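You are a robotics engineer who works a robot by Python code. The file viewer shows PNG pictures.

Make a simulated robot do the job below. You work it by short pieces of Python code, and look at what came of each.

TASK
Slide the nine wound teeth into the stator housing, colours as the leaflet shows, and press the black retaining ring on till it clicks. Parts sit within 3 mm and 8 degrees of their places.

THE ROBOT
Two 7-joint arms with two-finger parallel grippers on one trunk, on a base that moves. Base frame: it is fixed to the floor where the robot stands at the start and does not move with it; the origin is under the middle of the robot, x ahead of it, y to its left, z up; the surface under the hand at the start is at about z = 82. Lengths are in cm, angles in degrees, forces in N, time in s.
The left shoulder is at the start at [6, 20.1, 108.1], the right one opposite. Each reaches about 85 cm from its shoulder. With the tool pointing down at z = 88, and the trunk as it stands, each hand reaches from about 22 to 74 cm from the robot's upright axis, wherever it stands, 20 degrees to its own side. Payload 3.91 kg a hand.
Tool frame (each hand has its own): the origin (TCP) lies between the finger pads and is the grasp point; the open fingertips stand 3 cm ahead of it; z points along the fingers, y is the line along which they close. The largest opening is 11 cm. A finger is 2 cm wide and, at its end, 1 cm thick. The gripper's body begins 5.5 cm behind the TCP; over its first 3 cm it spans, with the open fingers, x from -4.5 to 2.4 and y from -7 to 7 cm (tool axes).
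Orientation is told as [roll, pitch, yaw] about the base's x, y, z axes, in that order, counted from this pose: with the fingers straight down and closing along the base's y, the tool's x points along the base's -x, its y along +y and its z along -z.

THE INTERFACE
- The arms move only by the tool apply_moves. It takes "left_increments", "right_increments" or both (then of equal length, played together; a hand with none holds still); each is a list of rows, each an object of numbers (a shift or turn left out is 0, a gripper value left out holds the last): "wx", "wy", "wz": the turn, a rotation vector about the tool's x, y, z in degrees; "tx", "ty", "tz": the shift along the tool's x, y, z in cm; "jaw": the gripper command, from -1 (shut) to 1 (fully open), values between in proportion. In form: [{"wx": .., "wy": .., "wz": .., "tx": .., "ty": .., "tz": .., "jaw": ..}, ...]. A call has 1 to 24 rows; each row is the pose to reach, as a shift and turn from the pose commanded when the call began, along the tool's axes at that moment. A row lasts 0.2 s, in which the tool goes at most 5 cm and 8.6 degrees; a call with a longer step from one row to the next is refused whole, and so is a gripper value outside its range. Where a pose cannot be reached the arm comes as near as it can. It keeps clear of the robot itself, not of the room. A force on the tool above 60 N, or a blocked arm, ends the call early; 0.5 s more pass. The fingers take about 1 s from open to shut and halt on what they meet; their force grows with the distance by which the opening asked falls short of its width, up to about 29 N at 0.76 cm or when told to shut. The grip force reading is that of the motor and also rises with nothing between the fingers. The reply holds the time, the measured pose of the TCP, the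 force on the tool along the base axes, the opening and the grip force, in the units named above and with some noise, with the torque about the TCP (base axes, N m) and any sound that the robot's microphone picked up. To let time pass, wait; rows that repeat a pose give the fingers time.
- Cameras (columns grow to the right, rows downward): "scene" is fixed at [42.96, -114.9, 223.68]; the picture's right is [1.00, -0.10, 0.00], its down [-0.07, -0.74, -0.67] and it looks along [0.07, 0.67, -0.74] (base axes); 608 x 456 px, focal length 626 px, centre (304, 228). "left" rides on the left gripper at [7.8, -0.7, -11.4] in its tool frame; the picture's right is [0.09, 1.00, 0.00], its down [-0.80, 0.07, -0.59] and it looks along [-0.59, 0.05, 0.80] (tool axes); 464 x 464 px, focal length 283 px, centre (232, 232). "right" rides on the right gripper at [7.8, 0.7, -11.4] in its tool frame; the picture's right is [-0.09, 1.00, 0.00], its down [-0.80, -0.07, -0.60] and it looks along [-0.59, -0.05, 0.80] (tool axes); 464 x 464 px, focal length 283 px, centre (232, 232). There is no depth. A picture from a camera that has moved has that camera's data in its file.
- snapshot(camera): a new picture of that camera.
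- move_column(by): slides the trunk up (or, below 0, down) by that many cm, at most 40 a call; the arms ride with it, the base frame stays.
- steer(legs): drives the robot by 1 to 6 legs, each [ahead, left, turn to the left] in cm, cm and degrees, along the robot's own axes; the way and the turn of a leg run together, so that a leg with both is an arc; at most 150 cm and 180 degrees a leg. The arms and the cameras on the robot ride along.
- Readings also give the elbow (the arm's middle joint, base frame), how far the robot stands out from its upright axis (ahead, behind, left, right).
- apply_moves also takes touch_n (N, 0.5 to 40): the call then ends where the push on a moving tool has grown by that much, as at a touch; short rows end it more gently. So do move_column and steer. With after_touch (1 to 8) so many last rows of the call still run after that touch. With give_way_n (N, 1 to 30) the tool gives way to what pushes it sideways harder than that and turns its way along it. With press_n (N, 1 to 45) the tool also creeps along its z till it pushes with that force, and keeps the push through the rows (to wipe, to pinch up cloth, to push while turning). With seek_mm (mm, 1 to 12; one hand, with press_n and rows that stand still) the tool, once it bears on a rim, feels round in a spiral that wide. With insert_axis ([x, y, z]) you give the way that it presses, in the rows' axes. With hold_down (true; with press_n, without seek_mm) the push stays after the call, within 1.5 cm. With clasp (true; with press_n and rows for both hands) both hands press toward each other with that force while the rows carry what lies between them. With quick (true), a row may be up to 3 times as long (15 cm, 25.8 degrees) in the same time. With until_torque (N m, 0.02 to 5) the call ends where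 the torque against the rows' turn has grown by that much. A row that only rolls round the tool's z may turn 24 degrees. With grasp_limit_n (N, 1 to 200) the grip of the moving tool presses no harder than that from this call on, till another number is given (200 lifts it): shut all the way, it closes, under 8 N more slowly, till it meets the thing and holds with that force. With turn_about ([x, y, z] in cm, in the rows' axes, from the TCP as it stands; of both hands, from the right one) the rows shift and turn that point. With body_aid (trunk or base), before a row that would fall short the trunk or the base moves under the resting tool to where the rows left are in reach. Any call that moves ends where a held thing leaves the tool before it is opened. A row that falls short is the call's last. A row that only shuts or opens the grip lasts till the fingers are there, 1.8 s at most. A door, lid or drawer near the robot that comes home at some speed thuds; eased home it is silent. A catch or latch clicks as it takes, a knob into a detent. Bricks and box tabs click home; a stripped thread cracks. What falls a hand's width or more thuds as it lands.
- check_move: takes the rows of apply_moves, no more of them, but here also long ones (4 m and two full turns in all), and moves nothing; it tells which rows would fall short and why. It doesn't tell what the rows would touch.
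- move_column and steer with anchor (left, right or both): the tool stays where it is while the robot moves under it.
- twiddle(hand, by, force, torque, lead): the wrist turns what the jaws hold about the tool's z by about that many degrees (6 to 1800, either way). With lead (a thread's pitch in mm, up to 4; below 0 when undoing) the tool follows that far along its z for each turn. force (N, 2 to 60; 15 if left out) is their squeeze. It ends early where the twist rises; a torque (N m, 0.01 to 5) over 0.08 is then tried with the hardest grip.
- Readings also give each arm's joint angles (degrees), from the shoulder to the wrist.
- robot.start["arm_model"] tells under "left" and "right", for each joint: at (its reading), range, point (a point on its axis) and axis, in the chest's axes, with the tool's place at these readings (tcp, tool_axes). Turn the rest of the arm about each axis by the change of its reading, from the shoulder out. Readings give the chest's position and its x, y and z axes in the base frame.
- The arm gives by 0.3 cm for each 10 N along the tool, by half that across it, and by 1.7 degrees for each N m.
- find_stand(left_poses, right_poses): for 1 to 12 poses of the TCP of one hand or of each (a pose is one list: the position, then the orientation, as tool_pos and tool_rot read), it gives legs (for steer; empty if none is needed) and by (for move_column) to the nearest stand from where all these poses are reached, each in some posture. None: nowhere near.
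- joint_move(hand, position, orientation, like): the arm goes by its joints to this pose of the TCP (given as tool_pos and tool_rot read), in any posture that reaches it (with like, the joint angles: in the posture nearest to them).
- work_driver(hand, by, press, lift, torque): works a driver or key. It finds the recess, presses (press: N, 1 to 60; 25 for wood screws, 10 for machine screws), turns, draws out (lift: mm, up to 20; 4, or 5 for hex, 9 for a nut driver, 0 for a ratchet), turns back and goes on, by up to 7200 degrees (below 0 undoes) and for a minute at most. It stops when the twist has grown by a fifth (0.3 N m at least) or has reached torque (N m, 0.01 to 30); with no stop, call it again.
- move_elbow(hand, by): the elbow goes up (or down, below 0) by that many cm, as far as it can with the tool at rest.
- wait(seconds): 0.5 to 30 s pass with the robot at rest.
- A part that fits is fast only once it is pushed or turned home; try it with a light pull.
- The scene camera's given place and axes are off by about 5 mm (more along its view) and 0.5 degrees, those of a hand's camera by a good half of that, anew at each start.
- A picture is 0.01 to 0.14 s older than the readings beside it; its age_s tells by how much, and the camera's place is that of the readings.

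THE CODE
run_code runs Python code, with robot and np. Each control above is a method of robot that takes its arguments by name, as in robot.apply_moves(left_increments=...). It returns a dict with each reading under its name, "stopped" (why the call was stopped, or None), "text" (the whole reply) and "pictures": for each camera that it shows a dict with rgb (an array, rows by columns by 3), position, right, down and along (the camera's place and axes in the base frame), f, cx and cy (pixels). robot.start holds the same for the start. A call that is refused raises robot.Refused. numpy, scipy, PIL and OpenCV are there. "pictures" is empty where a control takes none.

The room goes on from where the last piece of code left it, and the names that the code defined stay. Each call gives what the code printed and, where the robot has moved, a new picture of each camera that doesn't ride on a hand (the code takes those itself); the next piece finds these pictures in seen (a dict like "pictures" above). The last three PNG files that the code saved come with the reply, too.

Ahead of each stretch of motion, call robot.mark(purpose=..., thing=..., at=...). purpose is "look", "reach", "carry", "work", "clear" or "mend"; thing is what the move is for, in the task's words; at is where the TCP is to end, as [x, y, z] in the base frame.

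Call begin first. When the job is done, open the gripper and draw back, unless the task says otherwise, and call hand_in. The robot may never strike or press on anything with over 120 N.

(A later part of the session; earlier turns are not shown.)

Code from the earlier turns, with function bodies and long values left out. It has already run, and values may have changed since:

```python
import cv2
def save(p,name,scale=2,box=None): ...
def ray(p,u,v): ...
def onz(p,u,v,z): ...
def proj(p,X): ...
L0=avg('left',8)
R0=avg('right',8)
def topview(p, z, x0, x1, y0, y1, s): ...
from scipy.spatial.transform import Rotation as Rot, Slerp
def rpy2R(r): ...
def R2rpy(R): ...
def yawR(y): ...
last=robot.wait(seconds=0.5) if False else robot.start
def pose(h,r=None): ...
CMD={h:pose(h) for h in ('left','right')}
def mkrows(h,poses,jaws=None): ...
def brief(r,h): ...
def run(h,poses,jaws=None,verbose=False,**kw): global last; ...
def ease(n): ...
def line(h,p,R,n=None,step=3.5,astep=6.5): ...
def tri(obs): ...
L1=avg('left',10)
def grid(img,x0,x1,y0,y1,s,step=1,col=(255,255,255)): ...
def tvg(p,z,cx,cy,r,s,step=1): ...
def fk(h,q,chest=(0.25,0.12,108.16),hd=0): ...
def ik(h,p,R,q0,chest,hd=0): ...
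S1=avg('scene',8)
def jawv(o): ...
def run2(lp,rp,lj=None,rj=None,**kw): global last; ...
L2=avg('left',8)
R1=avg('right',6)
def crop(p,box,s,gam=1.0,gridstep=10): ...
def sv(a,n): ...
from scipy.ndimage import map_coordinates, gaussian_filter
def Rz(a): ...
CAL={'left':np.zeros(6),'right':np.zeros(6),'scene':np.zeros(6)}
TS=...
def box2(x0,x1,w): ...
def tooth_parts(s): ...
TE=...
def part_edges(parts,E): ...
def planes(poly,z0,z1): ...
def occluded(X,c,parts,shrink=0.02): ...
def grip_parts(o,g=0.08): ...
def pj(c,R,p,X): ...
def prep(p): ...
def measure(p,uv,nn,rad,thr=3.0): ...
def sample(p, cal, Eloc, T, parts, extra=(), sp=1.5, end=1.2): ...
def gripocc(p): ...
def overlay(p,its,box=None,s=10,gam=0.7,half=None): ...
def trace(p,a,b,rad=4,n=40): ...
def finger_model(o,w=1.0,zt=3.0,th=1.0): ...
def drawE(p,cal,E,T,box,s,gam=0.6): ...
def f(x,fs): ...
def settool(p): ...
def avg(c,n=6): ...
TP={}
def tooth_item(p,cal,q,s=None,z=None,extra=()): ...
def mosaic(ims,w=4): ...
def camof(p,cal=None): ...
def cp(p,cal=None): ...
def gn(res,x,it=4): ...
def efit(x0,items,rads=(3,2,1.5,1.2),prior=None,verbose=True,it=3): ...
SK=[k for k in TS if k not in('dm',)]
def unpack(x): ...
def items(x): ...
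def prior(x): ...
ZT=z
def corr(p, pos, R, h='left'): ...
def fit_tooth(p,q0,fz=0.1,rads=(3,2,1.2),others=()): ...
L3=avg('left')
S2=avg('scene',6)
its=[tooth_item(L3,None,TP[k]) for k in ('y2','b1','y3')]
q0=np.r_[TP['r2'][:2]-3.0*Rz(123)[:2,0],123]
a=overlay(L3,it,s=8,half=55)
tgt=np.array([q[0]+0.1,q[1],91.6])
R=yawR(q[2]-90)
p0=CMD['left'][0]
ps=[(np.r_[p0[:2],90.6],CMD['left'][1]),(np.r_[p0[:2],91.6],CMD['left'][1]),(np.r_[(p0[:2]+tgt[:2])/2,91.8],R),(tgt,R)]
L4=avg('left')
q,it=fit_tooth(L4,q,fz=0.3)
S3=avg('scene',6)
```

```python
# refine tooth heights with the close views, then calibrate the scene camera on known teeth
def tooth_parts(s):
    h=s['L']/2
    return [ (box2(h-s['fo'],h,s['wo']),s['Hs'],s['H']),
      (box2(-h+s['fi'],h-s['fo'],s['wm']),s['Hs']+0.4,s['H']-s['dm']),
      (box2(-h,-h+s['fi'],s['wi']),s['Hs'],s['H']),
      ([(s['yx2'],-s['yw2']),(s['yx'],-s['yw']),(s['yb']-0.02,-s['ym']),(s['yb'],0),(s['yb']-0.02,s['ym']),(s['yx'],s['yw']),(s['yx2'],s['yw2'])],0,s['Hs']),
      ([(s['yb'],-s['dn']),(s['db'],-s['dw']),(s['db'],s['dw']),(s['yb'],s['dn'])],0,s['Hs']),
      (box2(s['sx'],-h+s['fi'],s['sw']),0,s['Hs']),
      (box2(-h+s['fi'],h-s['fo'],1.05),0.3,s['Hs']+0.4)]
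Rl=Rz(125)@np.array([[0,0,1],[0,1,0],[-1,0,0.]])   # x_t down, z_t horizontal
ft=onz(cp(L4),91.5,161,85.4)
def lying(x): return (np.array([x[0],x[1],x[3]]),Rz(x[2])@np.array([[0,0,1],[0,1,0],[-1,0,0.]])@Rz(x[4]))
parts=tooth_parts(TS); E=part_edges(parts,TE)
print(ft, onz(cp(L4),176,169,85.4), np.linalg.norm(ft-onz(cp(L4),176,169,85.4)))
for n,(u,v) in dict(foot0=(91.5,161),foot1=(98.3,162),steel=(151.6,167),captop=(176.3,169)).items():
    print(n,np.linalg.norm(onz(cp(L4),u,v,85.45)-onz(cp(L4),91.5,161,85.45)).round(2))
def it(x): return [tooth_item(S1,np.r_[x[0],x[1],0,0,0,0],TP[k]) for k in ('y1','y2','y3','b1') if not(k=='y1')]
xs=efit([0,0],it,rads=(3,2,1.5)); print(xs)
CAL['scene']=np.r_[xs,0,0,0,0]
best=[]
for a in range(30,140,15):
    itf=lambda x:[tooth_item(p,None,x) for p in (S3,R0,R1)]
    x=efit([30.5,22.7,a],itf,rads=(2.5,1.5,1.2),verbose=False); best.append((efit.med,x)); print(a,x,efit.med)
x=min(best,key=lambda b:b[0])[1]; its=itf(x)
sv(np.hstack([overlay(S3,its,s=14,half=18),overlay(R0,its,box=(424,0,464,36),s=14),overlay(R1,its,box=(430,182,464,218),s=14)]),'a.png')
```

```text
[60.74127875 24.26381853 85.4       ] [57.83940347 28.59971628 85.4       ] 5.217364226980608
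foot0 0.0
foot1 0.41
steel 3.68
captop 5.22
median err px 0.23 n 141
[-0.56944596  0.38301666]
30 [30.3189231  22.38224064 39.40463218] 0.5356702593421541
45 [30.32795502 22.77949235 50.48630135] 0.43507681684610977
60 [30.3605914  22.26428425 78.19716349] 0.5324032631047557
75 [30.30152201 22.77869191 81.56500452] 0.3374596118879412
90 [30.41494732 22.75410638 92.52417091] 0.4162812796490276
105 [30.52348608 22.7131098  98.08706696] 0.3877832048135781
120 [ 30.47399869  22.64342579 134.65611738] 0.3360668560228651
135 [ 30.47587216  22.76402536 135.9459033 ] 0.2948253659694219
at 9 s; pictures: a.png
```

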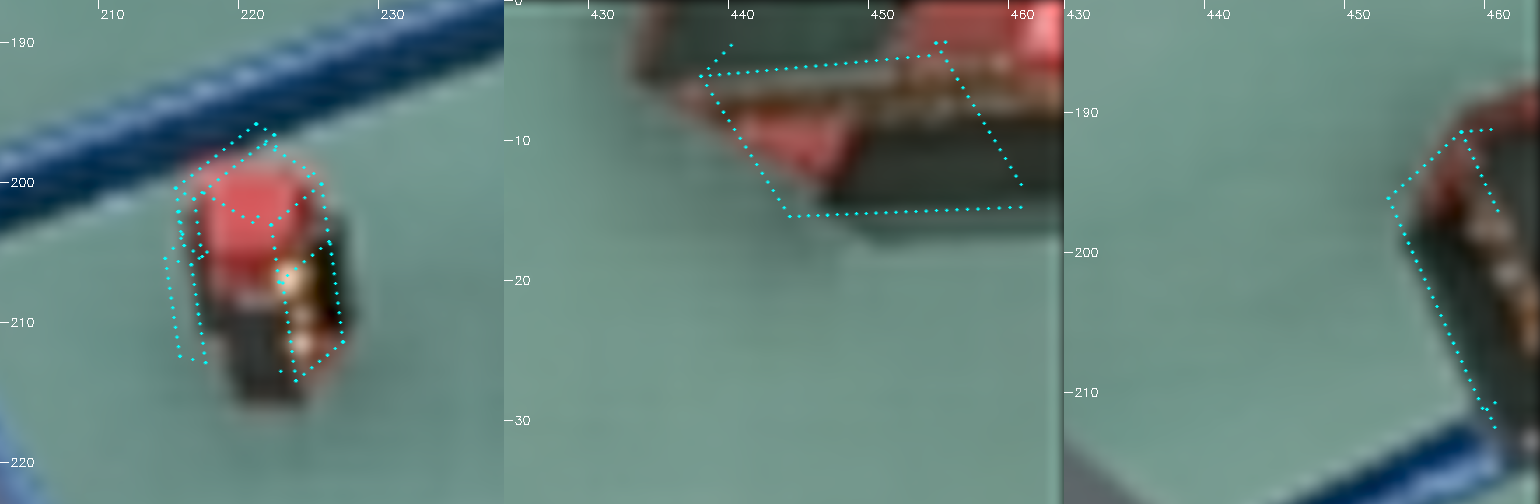

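```python
from scipy.interpolate import CubicSpline, PchipInterpolator
def path(h,wps,R,n=None,step=3.6,astep=6.5,rspan=(0,1),yaw=None):
    # smooth path through waypoints (rounded polyline), rotation spread over rspan of the way
    p0,Ra=CMD[h]; W=np.array([p0]+[np.array(w,float) for w in wps])
    for k in range(3):
        if len(W)<3: break
        N=[W[0]]
        for i in range(1,len(W)-1):
            a,b=W[i-1]-W[i],W[i+1]-W[i]; la,lb=np.linalg.norm(a),np.linalg.norm(b); c=min(0.3*la,0.3*lb)
            N+=[W[i]+a/la*c,W[i]+b/lb*c]
        W=np.array(N+[W[-1]])
    d=np.r_[0,np.cumsum(np.linalg.norm(np.diff(W,axis=0),axis=1))]
    if yaw is None:
        rv=Rot.from_matrix(R@Ra.T).as_rotvec(); ang=np.degrees(np.linalg.norm(rv)); Rf=lambda s:Rot.from_rotvec(rv*s).as_matrix()@Ra
    else:
        e0=R2rpy(Ra); e1=R2rpy(R); e1[2]=e0[2]+((e1[2]-e0[2]-yaw+180)%360-180)+yaw
        ang=np.linalg.norm(e1-e0); Rf=lambda s:rpy2R(e0+(e1-e0)*s)
    if n is None: n=int(max(2,np.ceil(d[-1]/step),np.ceil(ang/astep/(rspan[1]-rspan[0]))))
    out=[]
    for s in ease(n):
        out.append((np.array([np.interp(s*d[-1],d,W[:,k]) for k in range(3)]),Rf(float(np.clip((s-rspan[0])/(rspan[1]-rspan[0]),0,1)))))
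    return out
def chk(h,ps):
    t=robot.check_move(**{h+'_increments':mkrows(h,ps)})['text']; print(len(ps),t); return t.startswith('every')
ps=path('left',[[53,30.5,95],[33,23.5,95],[30.5,22.7,92.3]],yawR(-8))
if chk('left',ps):
    robot.mark(purpose='reach',thing='red wound tooth',at=[30.5,22.7,92.3])
    r=run('left',ps)
    L5=avg('left'); print(L5['tool']['left'][0],R2rpy(L5['tool']['left'][1]))
    q,it=fit_tooth(L5,[30.35,22.75,82],fz=0.3,rads=(6,4,3,2,1.2)); print(q)
    sv(np.hstack([overlay(L5,it,s=8,half=55),crop(L5,(0,0,464,440),2)]),'a.png')
```

```text
9 every row is in reach
t 10.9 stop None pos [30.37, 22.64, 92.43] rot [0.2, 0.1, -8.1] F [0.1, 0.2, 0.0] T [0.01, 0.01, -0.01] open 4.03 grip 0.1 q [-5.9, 15.4, -8.1, 135.1, -34.2, 33.9, 19.4]
[30.31956504 22.65679258 92.50113434] [ 0.34036179  0.24299899 -8.07670863]
median err px 0.61 n 162
[30.08929885 22.67103704 78.67323574 82.51458426]
at 11 s; pictures: scene, a.png
```

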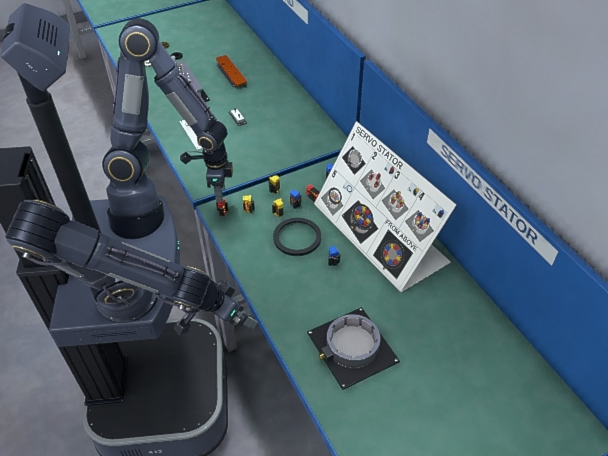

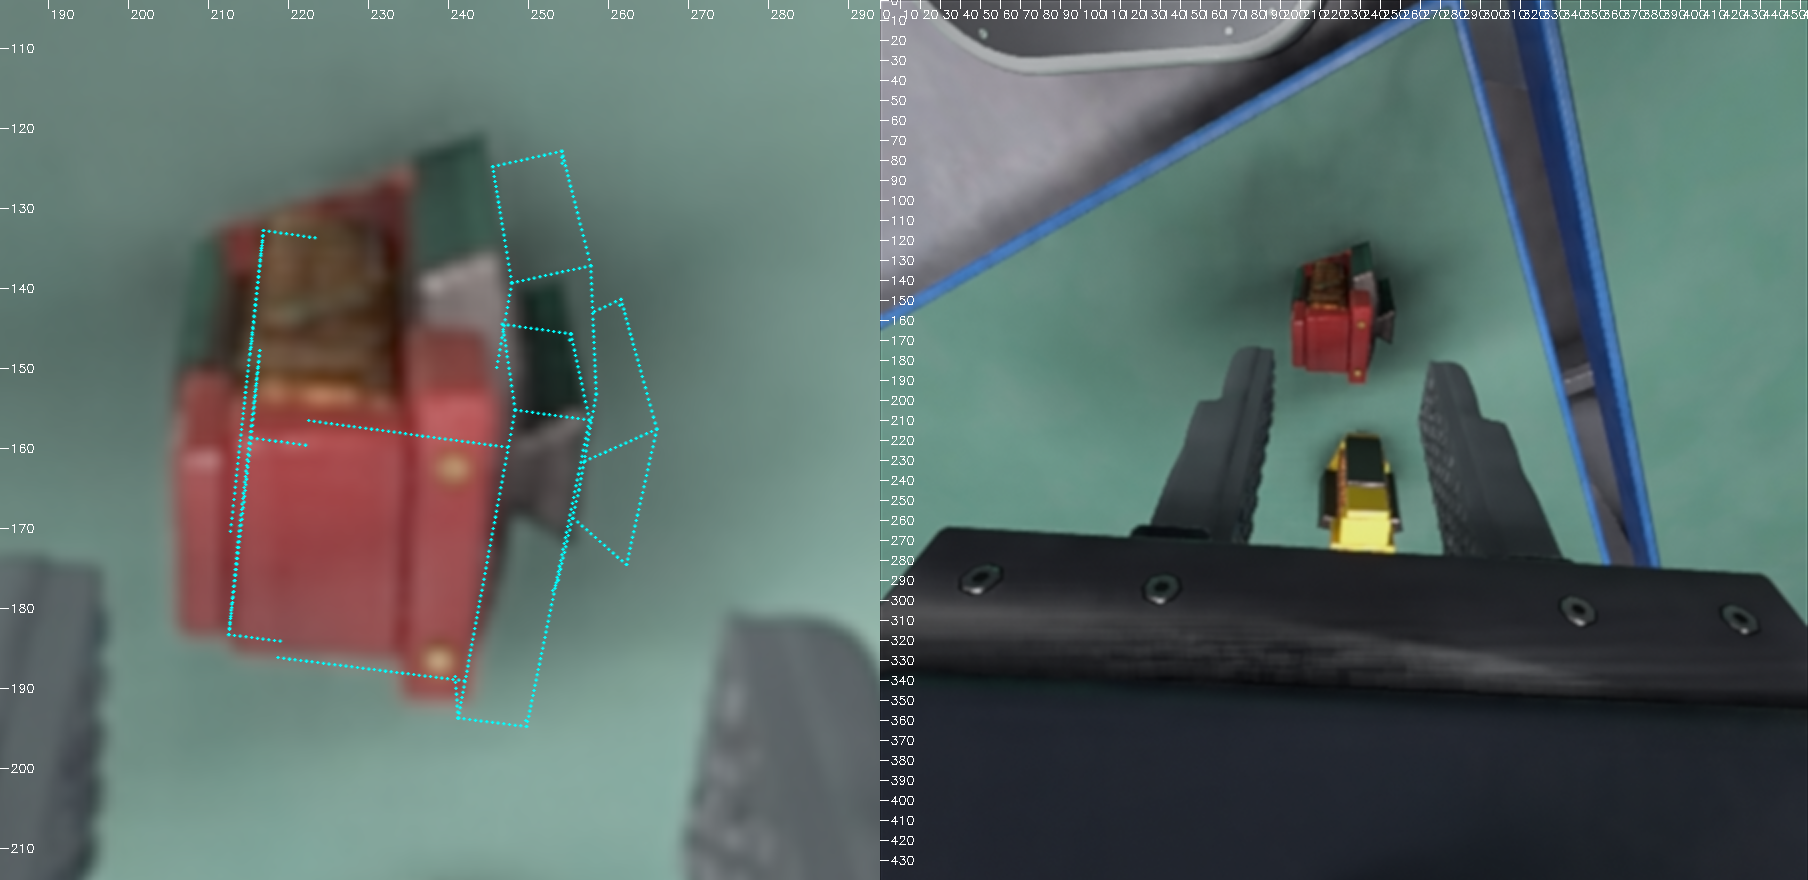

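```python
def gradimg(p):
    if 'gx' not in p:
        g=prep(p); g=np.stack([gaussian_filter(g[...,k],0.7) for k in range(3)],-1)
        p['gy'],p['gx']=[np.ascontiguousarray(a) for a in np.gradient(g,axis=(0,1))]
    return p['gx'],p['gy']
def coarse(p,item,rpx=14):
    # best image shift of the projected model, returns score and world shift (horizontal)
    _,cal,E,T,parts,extra=item
    idx,fr=sample(p,cal,E,T,parts,list(extra)+gripocc(p),sp=2)
    c,R=camof(p,cal); Ew=E@T[1].T+T[0]; U=pj(c,R,p,Ew); Xw=Ew[idx,0]*(1-fr[:,None])+Ew[idx,1]*fr[:,None]
    uv=pj(c,R,p,Xw); d=U[idx,1]-U[idx,0]; d/=np.linalg.norm(d,axis=1)[:,None]; nn=np.c_[-d[:,1],d[:,0]]
    gx,gy=gradimg(p); o=np.arange(-rpx,rpx+1); sh=np.stack(np.meshgrid(o,o),-1).reshape(-1,2)
    Q=np.clip((uv[None]+sh[:,None]).astype(int),0,p['rgb'].shape[0]-1)
    v=np.linalg.norm(gx[Q[...,1],Q[...,0]]*nn[None,:,0,None]+gy[Q[...,1],Q[...,0]]*nn[None,:,1,None],axis=2)
    sc=np.minimum(v,12).mean(1); j=sc.argmax(); X=Xw.mean(0); u=pj(c,R,p,X)+sh[j]
    return sc[j],(onz(cp(p,cal),u[0],u[1],X[2])-X)[:2]
def fit_tooth(p,q0,fz=0.1,rads=(2.5,1.6,1.2),others=(),da=(-8,-4,0,4,8),rpx=14):
    parts=tooth_parts(TS); E=part_edges(parts,TE)
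    it=lambda x:[(p,None,E,(np.r_[x[:2],x[3]],Rz(x[2])),parts,others)]
    b=max([(*coarse(p,it(np.r_[q0[:2],q0[2]+a,ZT])[0],rpx),a) for a in da],key=lambda t:t[0])
    x=efit(np.r_[np.array(q0[:2])+b[1],q0[2]+b[2],ZT],it,rads=rads,prior=lambda x:np.array([(x[3]-ZT)/fz]))
    print('score',round(float(b[0]),1),'shift',b[1].round(2))
    return x,it(x)
q,it=fit_tooth(L5,[30.35,22.75,82],fz=0.03); print(q)
TP['r1']=q[:3]; TP['r2old']=np.array([53.63,33.83,123.]); TP['r2']=np.array([55.61,31.41,124.9])
views=[(L2,'r2old'),(L2,'y2'),(L2,'b1'),(L1,'r2old'),(L1,'y2'),(L1,'b1'),(L1,'y3'),(L0,'y1'),(L0,'y2'),(L0,'y3'),(R0,'y1'),(R0,'y3'),(R0,'b1'),(L3,'r2'),(L3,'y2'),(L3,'b1'),(L4,'y2'),(L4,'b1'),(L5,'r1'),(L5,'y1')]
tk=list(TP); pics=[L0,L1,L2,R0,L3,L4,L5]
TS.update(H=5.17,Hs=3.55); ZT=82.05; TS0=dict(TS)
_prior=prior
def prior2(x):
    s,z,cal,tp,dp=unpack(x)
    return np.r_[_prior(x),(s['H']-5.17)/0.004,(s['Hs']-3.55)/0.004]
x=np.r_[[TS[k] for k in SK],ZT,CAL['left'],CAL['right'],np.concatenate([TP[k] for k in tk]),np.zeros(6*len(pics))]
x=efit(x,items,prior=prior2,rads=(3,2,1.5,1.2))
s,z,cal,tp,dp=unpack(x); print({k:round(float(v),2) for k,v in s.items()},z,cal,tp,dp.round(2))
its=items(x)
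sv(mosaic([overlay(its[i][0],[its[i]],s=6,half=50) for i in (18,13,16,17,19,1)],3),'a.png')
```

```text
median err px 0.38 n 230
score 10.6 shift [-0.17 -0.64]
[30.12882356 22.13936054 83.79215964 82.1875038 ]
median err px 0.31 n 4325
{'L': 2.4, 'H': 5.17, 'Hs': 3.55, 'fo': 0.55, 'wo': 1.28, 'wm': 0.97, 'fi': 0.41, 'wi': 0.81, 'dm': 0.05, 'yb': 1.55, 'yw': 1.79, 'yx': 1.31, 'yw2': 1.64, 'yx2': 0.63, 'ym': 0.78, 'dn': 0.28, 'dw': 0.58, 'db': 2.1, 'sx': -1.29, 'sw': 0.78} 81.69936587764266 {'left': array([-0.25025613, -0.17339473,  0.67066953, -0.18034882,  0.30342429,  0.20387292]), 'right': array([-0.2000066 ,  0.20321624,  1.16868045,  0.23874181, -0.33353755, -0.07454201])} {'r2': array([ 55.63296926,  31.47609534, 125.06415504]), 'y2': array([  47.53009429,   30.99151611, -144.3346925 ]), 'b1': array([ 53.27011427,  23.6784689 , -44.26906071]), 'y3': array([ 48.06702885,  20.05762559, 113.98578455]), 'y1': array([38.27707578, 22.9313965 , -7.82385631]), 'r1': array([30.20836856, 22.1233917 , 83.71627396]), 'r2old': array([ 53.70725436,  33.92136031, 123.78966779])} [[ 0.05 -0.03  0.01  0.01  0.03  0.02]
 [-0.05  0.08  0.02 -0.04 -0.02 -0.03]
 [ 0.    0.02  0.03  0.   -0.    0.01]
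 [-0.01 -0.02  0.    0.01 -0.01 -0.01]
 [ 0.05 -0.02 -0.02  0.01  0.    0.04]
 [-0.03  0.01 -0.03 -0.    0.   -0.03]
 [-0.02 -0.02 -0.    0.01 -0.01  0.  ]]
at 11 s; pictures: a.png
```

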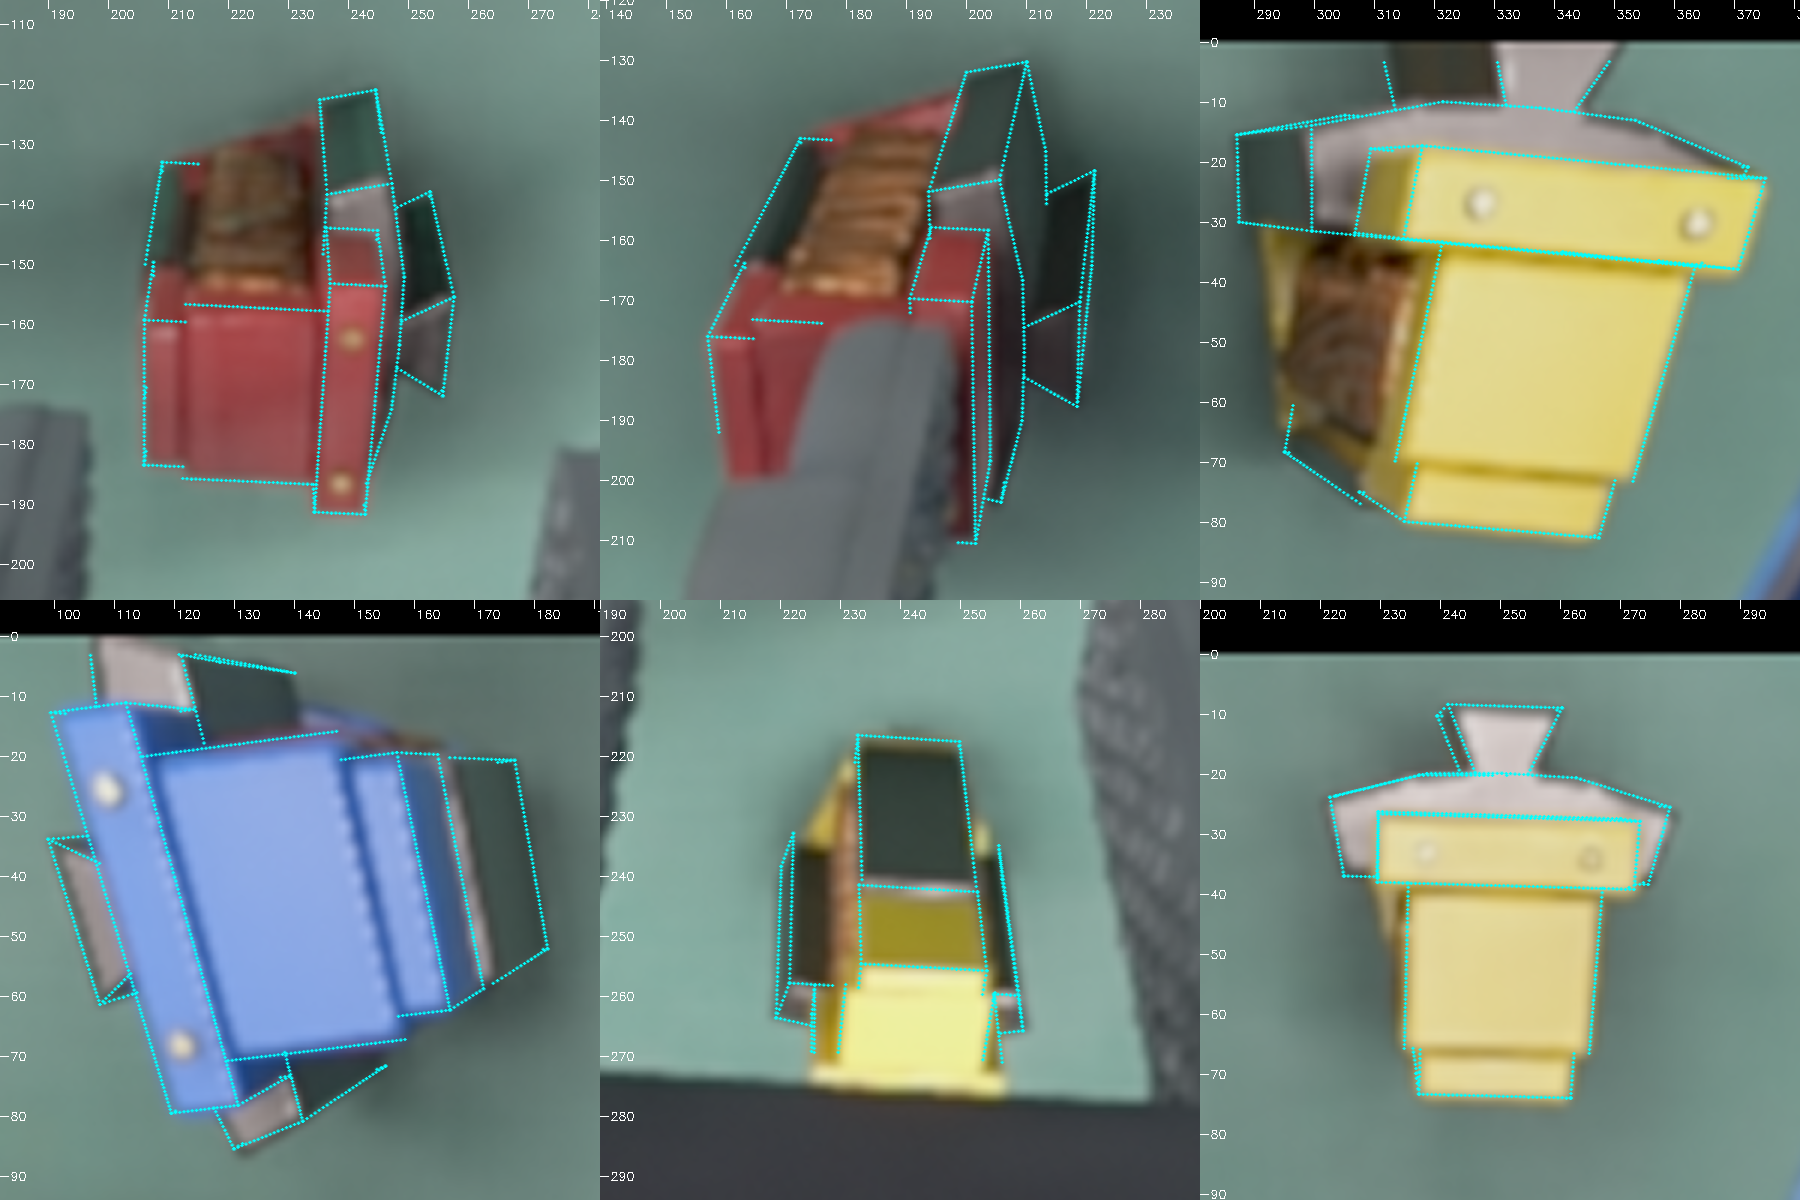

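```python
def tooth_parts(s):
    h=s['L']/2; f=s['ft']
    return [ (box2(h-s['fo'],h,s['wo']),s['Hs'],s['H']),
      (box2(-h+s['fi'],h-s['fo'],s['wm']),s['Hs']+0.6,s['H']-s['dm']),
      (box2(-h,-h+s['fi'],s['wi']),s['Hs'],s['H']),
      ([(s['yx2'],-s['yw2']),(s['yx'],-s['yw']),(s['yb']-0.03,-s['ym']),(s['yb'],0),(s['yb']-0.03,s['ym']),(s['yx'],s['yw']),(s['yx2'],s['yw2'])],f,s['Hs']),
      ([(s['yb'],-s['dn']),(s['db'],-s['dw']),(s['db'],s['dw']),(s['yb'],s['dn'])],f,s['Hs']),
      (box2(s['sx'],-h+s['fi'],s['sw']),f,s['Hs']),
      (box2(-h+s['fi'],h-s['fo'],1.02),f,s['Hs']+0.6),
      ([(s['px0'],-s['pw0']),(s['px1'],-s['pw1']),(s['px1'],s['pw1']),(s['px0'],s['pw0'])],0,f)]
TE=[e for e in TE if e not in [(5,'b',0),(5,'b',2)]]+[(7,'b',0),(7,'b',2),(7,'b',3)]
TS.update(s); TS.update(H=5.2,Hs=3.6,ft=0.4,px0=-1.3,pw0=0.82,px1=1.3,pw1=1.7); TS0=dict(TS)
SK=[k for k in TS if k not in('dm','px1')]
TP.update(tp); CAL.update({k:v.copy() for k,v in cal.items()}); ZT=81.8
def prior2(x):
    s,z,cal,tp,dp=unpack(x)
    return np.r_[_prior(x),(s['H']-5.17)/0.01,(s['Hs']-3.6)/0.01,(s['ft']-0.4)/0.005]
x=np.r_[[TS[k] for k in SK],ZT,CAL['left'],CAL['right'],np.concatenate([TP[k] for k in tk]),np.zeros(6*len(pics))]
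x=efit(x,items,prior=prior2,rads=(2.5,2,1.5,1.2))
s,z,cal,tp,dp=unpack(x); print({k:round(float(v),2) for k,v in s.items()},z,cal,tp,dp.round(2))
its=items(x)
sv(mosaic([overlay(its[i][0],[its[i]],s=6,half=50) for i in (18,13,16,17,19,10)],3),'a.png')
```

```text
median err px 0.3 n 4626
{'L': 2.39, 'H': 5.17, 'Hs': 3.61, 'fo': 0.55, 'wo': 1.28, 'wm': 0.97, 'fi': 0.41, 'wi': 0.8, 'dm': 0.05, 'yb': 1.55, 'yw': 1.78, 'yx': 1.29, 'yw2': 1.62, 'yx2': 0.61, 'ym': 0.8, 'dn': 0.3, 'dw': 0.59, 'db': 2.08, 'sx': -1.34, 'sw': 0.76, 'ft': 0.4, 'px0': -1.23, 'pw0': 0.72, 'px1': 1.3, 'pw1': 1.68} 81.78818888941237 {'left': array([-0.18774981, -0.22079592,  0.6397572 , -0.3616786 ,  0.09609741,  0.16891834]), 'right': array([-0.23637496,  0.18496363,  1.17305341,  0.17174574, -0.21175955, -0.04965904])} {'r2': array([ 55.55904699,  31.42124836, 125.41399841]), 'y2': array([  47.53471234,   30.96013576, -144.30725866]), 'b1': array([ 53.23727342,  23.68149034, -44.30210156]), 'y3': array([ 48.04669746,  20.06965649, 114.09249069]), 'y1': array([38.30001186, 22.91995246, -7.88612707]), 'r1': array([30.22071275, 22.1430754 , 83.81938546]), 'r2old': array([ 53.67910893,  33.87399228, 123.85992938])} [[ 0.07 -0.04  0.01  0.02  0.04  0.03]
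 [-0.03  0.04  0.02 -0.02 -0.01 -0.02]
 [-0.   -0.    0.03  0.   -0.   -0.01]
 [-0.   -0.02  0.01  0.01 -0.   -0.01]
 [ 0.03 -0.02 -0.02  0.01 -0.02  0.03]
 [-0.03  0.01 -0.05 -0.    0.01 -0.03]
 [-0.    0.03 -0.   -0.01  0.    0.  ]]
at 11 s; pictures: a.png
```

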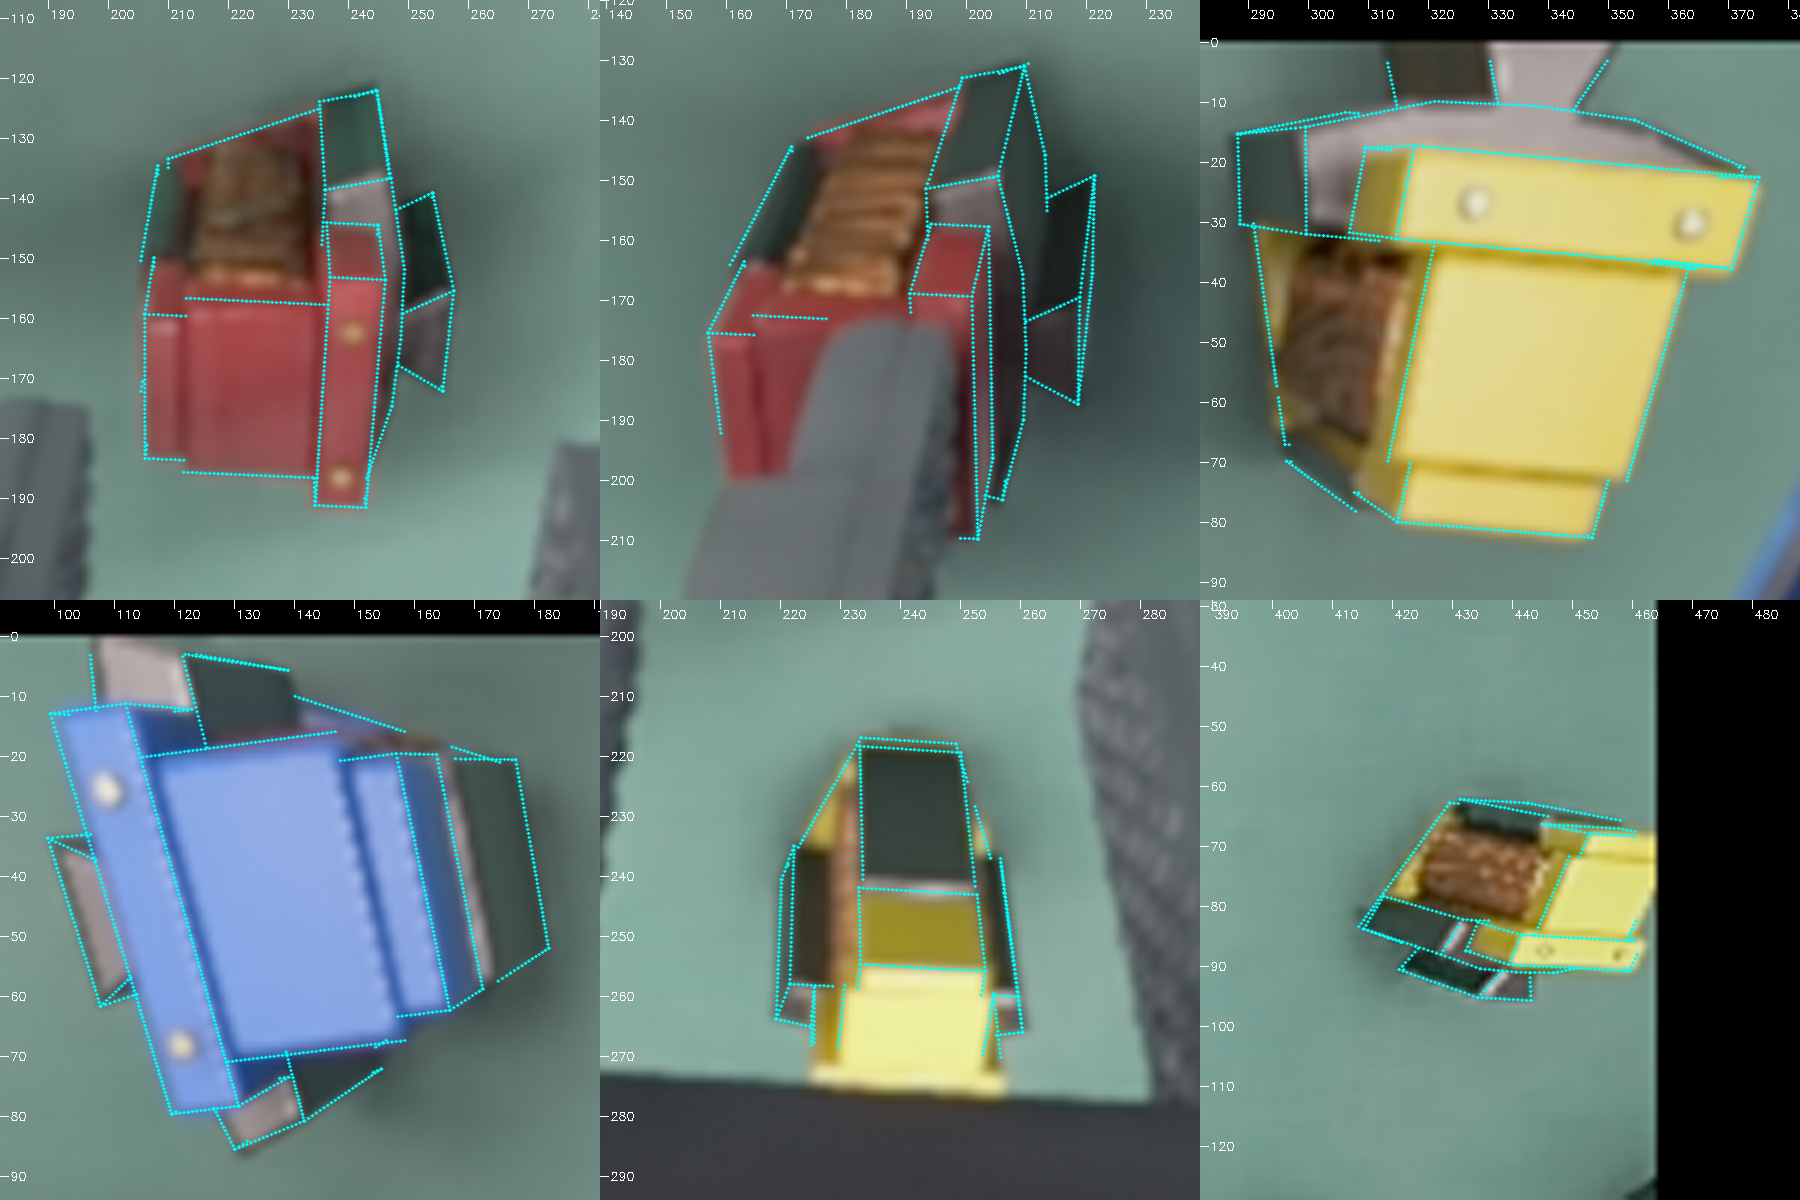

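```python
TS.update(s); ZT=z; CAL.update({k:v.copy() for k,v in cal.items()}); TP.update(tp)
def rl(v): return [round(float(a),1) for a in v]
def descend(p,q,side,thing,gz=88.9,o=4.0):
    pc,Rc=corr(p,[q[0],q[1],gz],yawR(q[2]-90*side)); p0=CMD['left'][0]; n=4
    ps=[(np.r_[p0[:2]+(pc[:2]-p0[:2])*min(1,(i+1)/2),p0[2]+(pc[2]-p0[2])*(i+1)/n],b) for i,(a,b) in enumerate(line('left',pc,Rc,n=n))]
    robot.mark(purpose='reach',thing=thing,at=rl(pc))
    r=run('left',ps,[jawv(o)]*n,touch_n=6)
    P=avg('left'); q2,it=fit_tooth(P,q,fz=0.1,da=(-3,0,3),rpx=8); t,Rt=P['tool']['left']
    rel=Rt.T@(np.r_[q2[:2],q2[3]]-t); print('tooth in tool',rel.round(2),'dyaw',round((q2[2]-90*side-R2rpy(Rt)[2]+180)%360-180,1),'tool z',t[2].round(2))
    ok=r['stopped'] is None and np.abs(rel[:2]).max()<0.3 and efit.med<0.6
    return ok,P,q2,it
def fit_held(p,t0,R0_,sig=(0.3,0.3,0.15,2,2,2),rads=(3,2,1.4),extra=()):
    # pose of the held tooth in the tool frame
    parts=tooth_parts(TS); E=part_edges(parts,TE); t,Rt=p['tool']['left']; piv=np.array([0,0,4.6])
    def loc(x):
        R=cv2.Rodrigues(np.radians(x[3:]))[0]@R0_; return t0+R0_@piv-R@piv+x[:3],R
    def it(x):
        a,b=loc(x); return [(p,None,E,(t+Rt@a,Rt@b),parts,extra)]
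    x=efit(np.zeros(6),it,rads=rads,prior=lambda x:x/np.array(sig))
    print('held delta',x.round(2),'sd',efit.sd.round(2))
    return loc(x),it(x)
def held_nominal(side,dz): return np.array([0,0,dz]),np.array([[0,side,0],[side,0,0],[0,0,-1.]])
q,it=fit_tooth(L5,TP['r1'],fz=0.03); print(q)
ok,L6,q2,it=descend(L5,q,1,'red wound tooth')
ims=[overlay(L6,it,s=7,half=60)]
if ok:
    r=run('left',[CMD['left']],[-1])
    L7=avg('left')
    HT,it=fit_held(L7,*held_nominal(1,L7['tool']['left'][0][2]-ZT)); print(HT)
    ims.append(overlay(L7,it,s=7,half=60))
sv(np.hstack(ims),'a.png')
```

```text
median err px 0.32 n 256
score 11.2 shift [0. 0.]
[30.19120464 22.14400772 83.85320595 81.78254582]
t 12.7 stop None pos [30.22, 22.32, 88.85] rot [-0.3, 0.1, -6.3] F [0.4, -0.3, -0.9] T [-0.05, 0.02, 0.01] open 4.03 grip 0.1 q [-6.7, 23.3, -11.8, 136.5, -39.4, 24.4, 26.1]
median err px 0.3 n 288
score 10.7 shift [ 0.18 -0.06]
tooth in tool [-0.15 -0.    7.06] dyaw 0.6 tool z 88.77
t 13.7 stop None pos [30.19, 22.29, 88.82] rot [-0.1, -0.1, -6.1] F [-0.7, -0.4, 0.1] T [0.03, 0.02, 0.0] open 2.36 grip 29.1 q [-7.0, 23.3, -12.1, 136.7, -39.6, 24.0, 26.7]
median err px 0.3 n 158
held delta [-0.19  0.02  0.07 -0.04  0.09 -1.08] sd [0.03 0.01 0.05 0.15 0.24 0.27]
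(array([-0.1809308 ,  0.01863815,  7.04436908]), array([[ 0.0189166 ,  0.99981979, -0.00159989],
       [ 0.99982076, -0.01891781, -0.00074663],
       [-0.00077676, -0.00158548, -0.99999844]]))
at 14 s; pictures: scene, a.png
```

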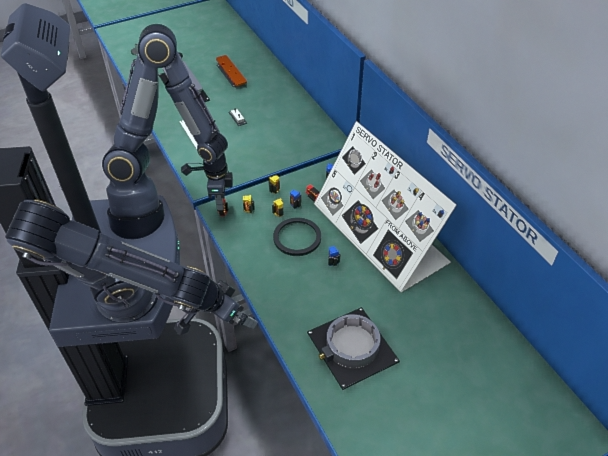

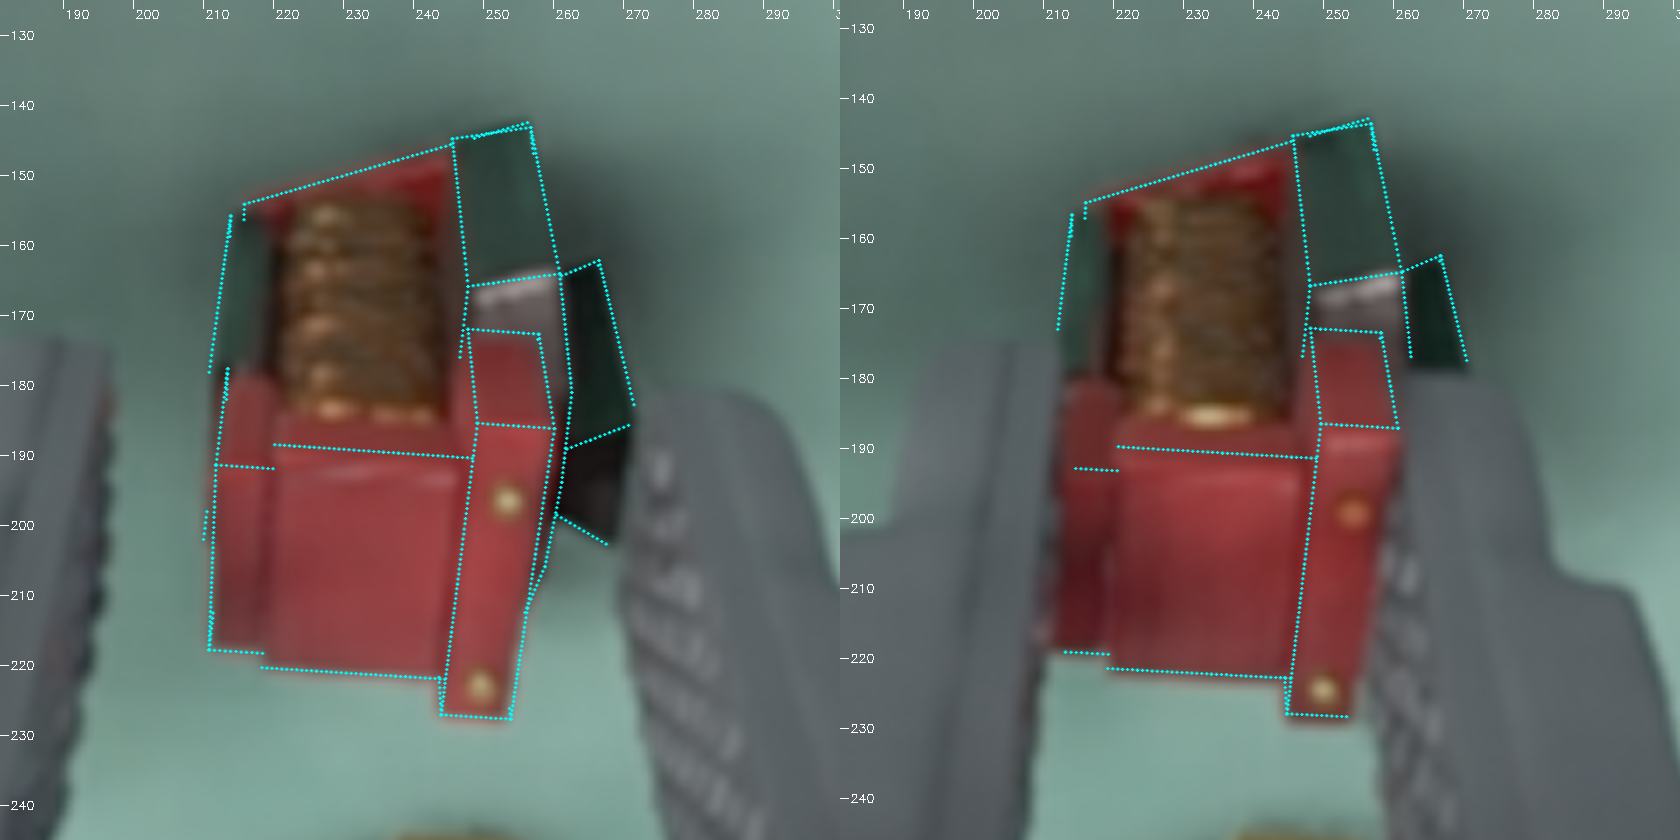

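```python
HS=dict(Ro=6.8,Ri=5.5,sn=0.4,sw=0.72,sb=6.15,D=3.6,pl=9.2,ph=4.2)
def house_geom(s,withplate=True):
    # origin at rim top centre; slot k at angle 40k (slot 0 is opposite the connector)
    E=[];parts=[];D=s['D']
    a0=np.degrees(np.arcsin(s['sn']/s['Ri']))
    pol=lambda r,a:np.array([r*np.cos(np.radians(a)),r*np.sin(np.radians(a))])
    for k in range(9):
        A=40*k; Rk=Rz(A)[:2,:2]; Rn=Rz(A+40)[:2,:2]
        n1,n2=pol(s['Ri'],A-a0),pol(s['Ri'],A+a0); b1,b2=Rk@[s['sb'],-s['sw']],Rk@[s['sb'],s['sw']]
        E+=[[(*n1,0),(*b1,0)],[(*b1,0),(*b2,0)],[(*b2,0),(*n2,0)],[(*n1,0),(*n1,-D)],[(*n2,0),(*n2,-D)]]
        an=np.linspace(A+a0,A+40-a0,5)
        for i in range(4):
            E+=[[(*pol(s['Ri'],an[i]),0),(*pol(s['Ri'],an[i+1]),0)],[(*pol(s['Ri'],an[i]),-D),(*pol(s['Ri'],an[i+1]),-D)]]
        for i in range(4): E.append([(*pol(s['Ro'],A+10*i),0),(*pol(s['Ro'],A+10*i+10),0)])
        parts.append(([n2,b2,pol(s['Ro'],A+8),pol(s['Ro'],A+20),pol(s['Ri'],A+20)],-s['ph'],0))
        parts.append(([pol(s['Ri'],A+20),pol(s['Ro'],A+20),pol(s['Ro'],A+32),Rn@[s['sb'],-s['sw']],pol(s['Ri'],A+40-a0)],-s['ph'],0))
        parts.append(([b1,pol(s['Ro'],A-8),pol(s['Ro'],A+8),b2],-s['ph'],0))
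    parts=[(a,b,c) for a,b,c in parts]
    parts.append((box2(-8.8,-6.7,1.6),-s['ph'],-1.8))
    if withplate:
        w=s['pl']; c=[(-w,-w),(w,-w),(w,w),(-w,w)]
        for i in range(4): E.append([(*c[i],-s['ph']),(*c[(i+1)%4],-s['ph'])])
    return np.array(E,float),parts
def occluded(X,c,parts,shrink=0.02):
    occ=np.zeros(len(X),bool); d=c-X
    if len(parts)>20 and shrink>0: shrink=0.06
    for pr in parts:
        N,D=planes(*pr); a=X@N.T-(D-shrink); b=d@N.T
        with np.errstate(divide='ignore',invalid='ignore'):
            t=-a/b
        t0=np.where(b<0,t,-np.inf).max(1); t1=np.where(b>0,t,np.inf).min(1)
        occ|=(np.maximum(t0,0)<np.minimum(t1,1))
    return occ
def house_item(p,cal,x,s=None,extra=(),plate=True):
    E,parts=house_geom(s or HS,plate); return (p,cal,E,(np.array([x[0],x[1],x[3]]),Rz(x[2])),parts,extra)
R2=avg('right')
for z in (86.2,86.6,87): print(z,[onz(cp(R2),u,v,z).round(1) for u,v in [(29,187),(70,170.5)]],onz(cp(S1),353.6,337.2,z).round(2))
HP=np.array([64.1,-29.4,21.7,86.6])
its=[house_item(p,None,HP) for p in (S1,R2)]
sv(np.hstack([overlay(S1,its,box=(300,295,410,395),s=8),overlay(R2,its,box=(0,105,175,230),s=6.4)]),'a.png')
```

```text
86.2 [array([ 65.5, -36.5,  86.2]), array([ 58.7, -33.2,  86.2])] [ 63.59 -29.43  86.2 ]
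86.6 [array([ 64.8, -36.5,  86.6]), array([ 58.1, -33.3,  86.6])] [ 63.53 -29.68  86.6 ]
87 [array([ 64. , -36.5,  87. ]), array([ 57.5, -33.3,  87. ])] [ 63.47 -29.93  87.  ]
at 14 s; pictures: a.png
```

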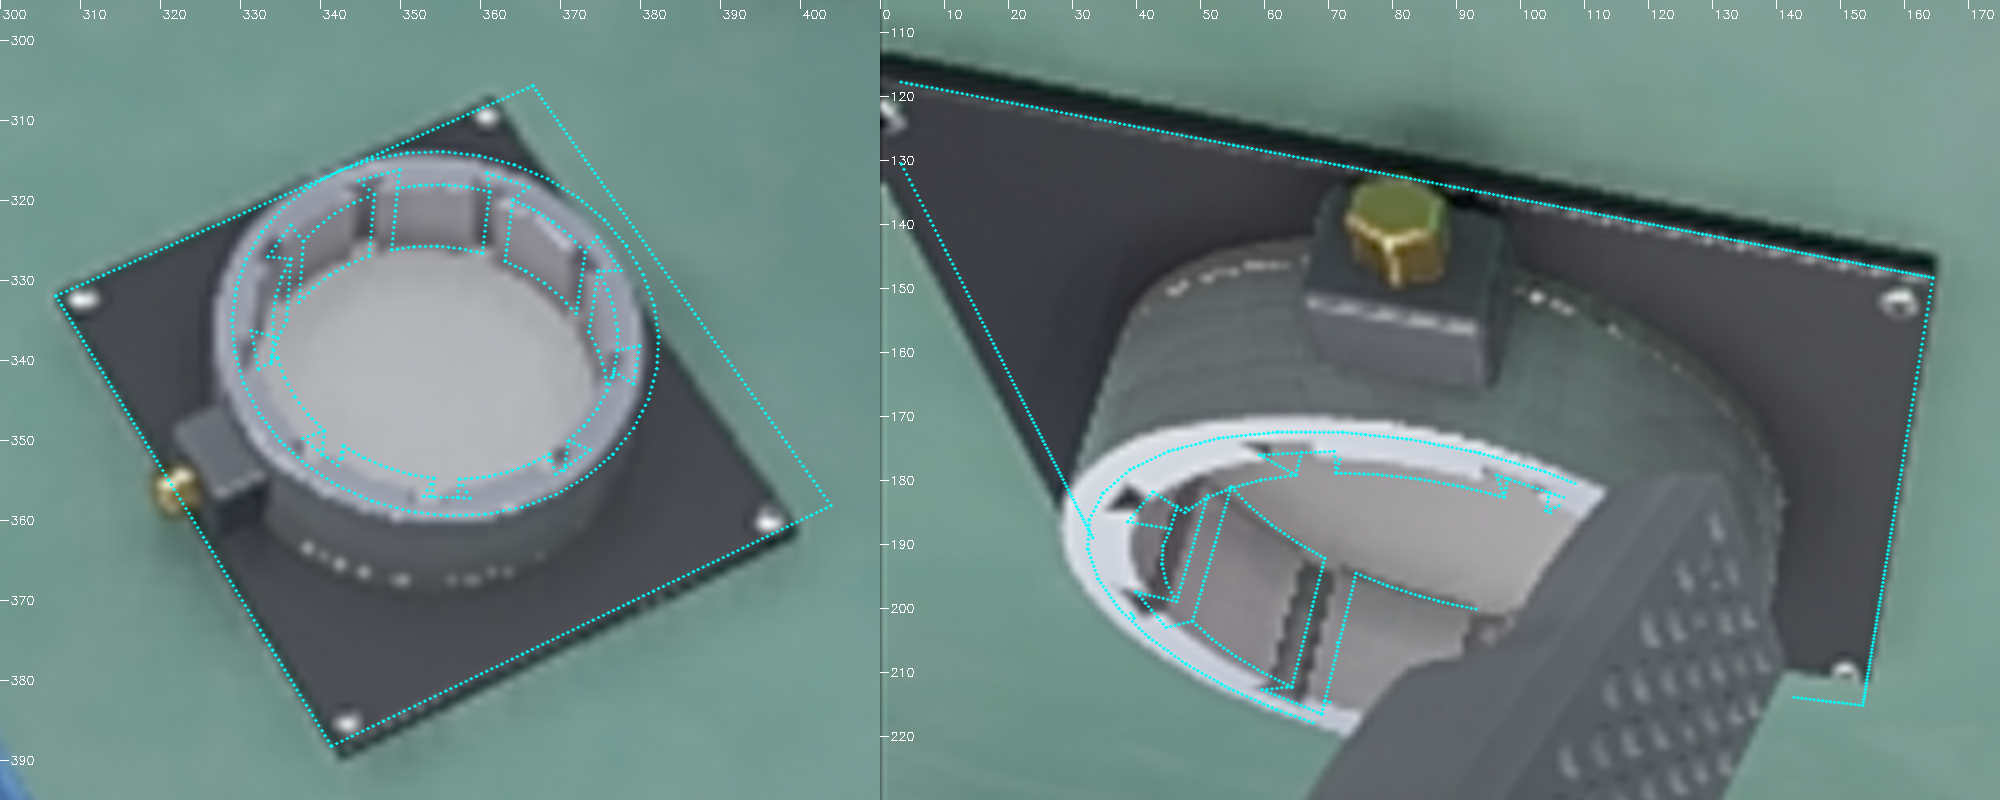

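```python
HP=efit([63.6,-29.6,21.7,86.6],lambda x:[house_item(p,None,x,plate=False) for p in (S1,R2)],rads=(3,2,1.5)); print(HP)
RC=3.9
def slot_xy(k,H=None,rc=None):
    H=HP if H is None else H
    return H[:2]+(rc or RC)*Rz(H[2]+40*k)[:2,0]
tg=np.r_[slot_xy(3)-[14,-17],97.5]
p0=CMD['left'][0]
ps=path('left',[p0+[0,0,8],[34,14,98],tg],yawR(HP[2]+120-90),rspan=(0.12,1))
if chk('left',ps):
    robot.mark(purpose='carry',thing='red wound tooth',at=rl(tg))
    r=run('left',ps)
    L8=avg('left',4); sv(crop(L8,(0,0,464,300),2),'a.png')
```

```text
median err px 0.34 n 385
[ 63.40590952 -29.89961507  21.24438984  86.91622558]
12 every row is in reach
t 16.7 stop None pos [46.16, -10.62, 97.62] rot [0.0, 0.2, 51.2] F [-0.8, 0.8, -1.4] T [-0.01, -0.01, 0.01] open 2.36 grip 29.1 q [-40.8, 55.0, -3.6, 75.7, -14.1, 62.6, 97.6]
at 17 s; pictures: scene, a.png
```

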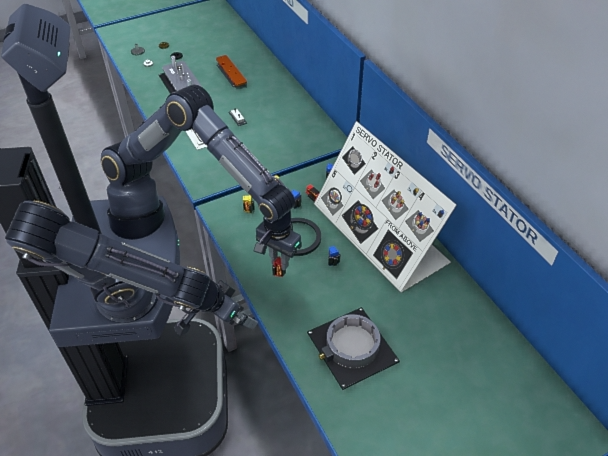

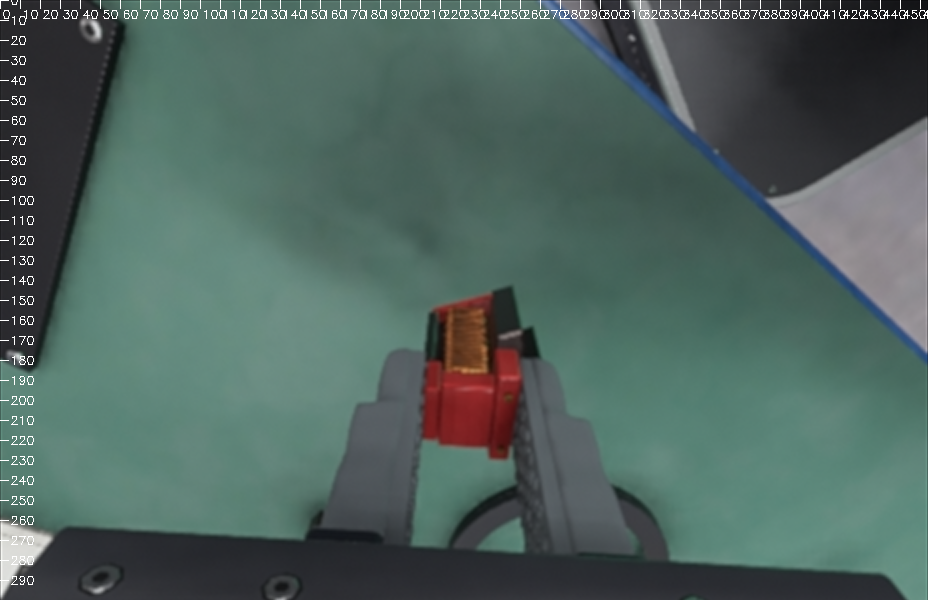

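```python
for u,v in ((300,27),(440,160)):
    X=onz(cp(L8),u,v,81.8); print(X.round(1),X[:2]@[.929,.37])
robot.mark(purpose='carry',thing='red wound tooth',at=rl(CMD['left'][0]+[14,-17,0]))
r=robot.steer(legs=[[3,-8,0],[11,-9,0]]); last=r; print(r['text'])
CMD={h:pose(h) for h in ('left','right')}
L9=avg('left'); R3=avg('right')
sv(crop(L9,(0,0,464,300),3),'a.png'); sv(crop(R3,(0,0,464,300),3),'b.png')
```

```text
[ 37.9 -13.6  81.8] 30.208933320966572
[31.1  3.8 81.8] 30.285326442433032
time: 19.1
left_tool_pos: [60.09, -27.55, 97.48]
left_tool_rot: [0.2, 0.0, 51.0]
left_wrist_force: [0.4, -0.8, -1.9]
left_wrist_torque: [0.01, 0.0, 0.01]
left_opening: 2.36
left_grip_force: 28.6
left_joint angles: [-41.0, 55.2, -3.7, 75.6, -14.2, 62.9, 97.7]
left_elbow: [40.97, -7.29, 132.56]
right_tool_pos: [47.43, -46.2, 102.62]
right_tool_rot: [0.1, -28.2, 45.1]
right_wrist_force: [0.4, -0.1, -0.9]
right_wrist_torque: [-0.03, -0.03, 0.02]
right_opening: 11.01
right_grip_force: 0.1
right_joint angles: [-20.0, -8.6, -42.8, 127.5, 3.6, 41.3, -74.4]
right_elbow: [15.38, -50.24, 138.66]
trunk travel left (down, up): [-52.5, 6.5]
robot x, y, heading: [13.54, -16.89, -0.0]
stands out: [52.1, 28.7, 29.7, 42.2]
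chest position: [14.06, -17.21, 107.98]
chest axes: [[1.0, -0.0001, -0.0019], [0.0001, 1.0, 0.0014], [0.0019, -0.0014, 1.0]]
at 19 s; pictures: scene, a.png, b.png
```

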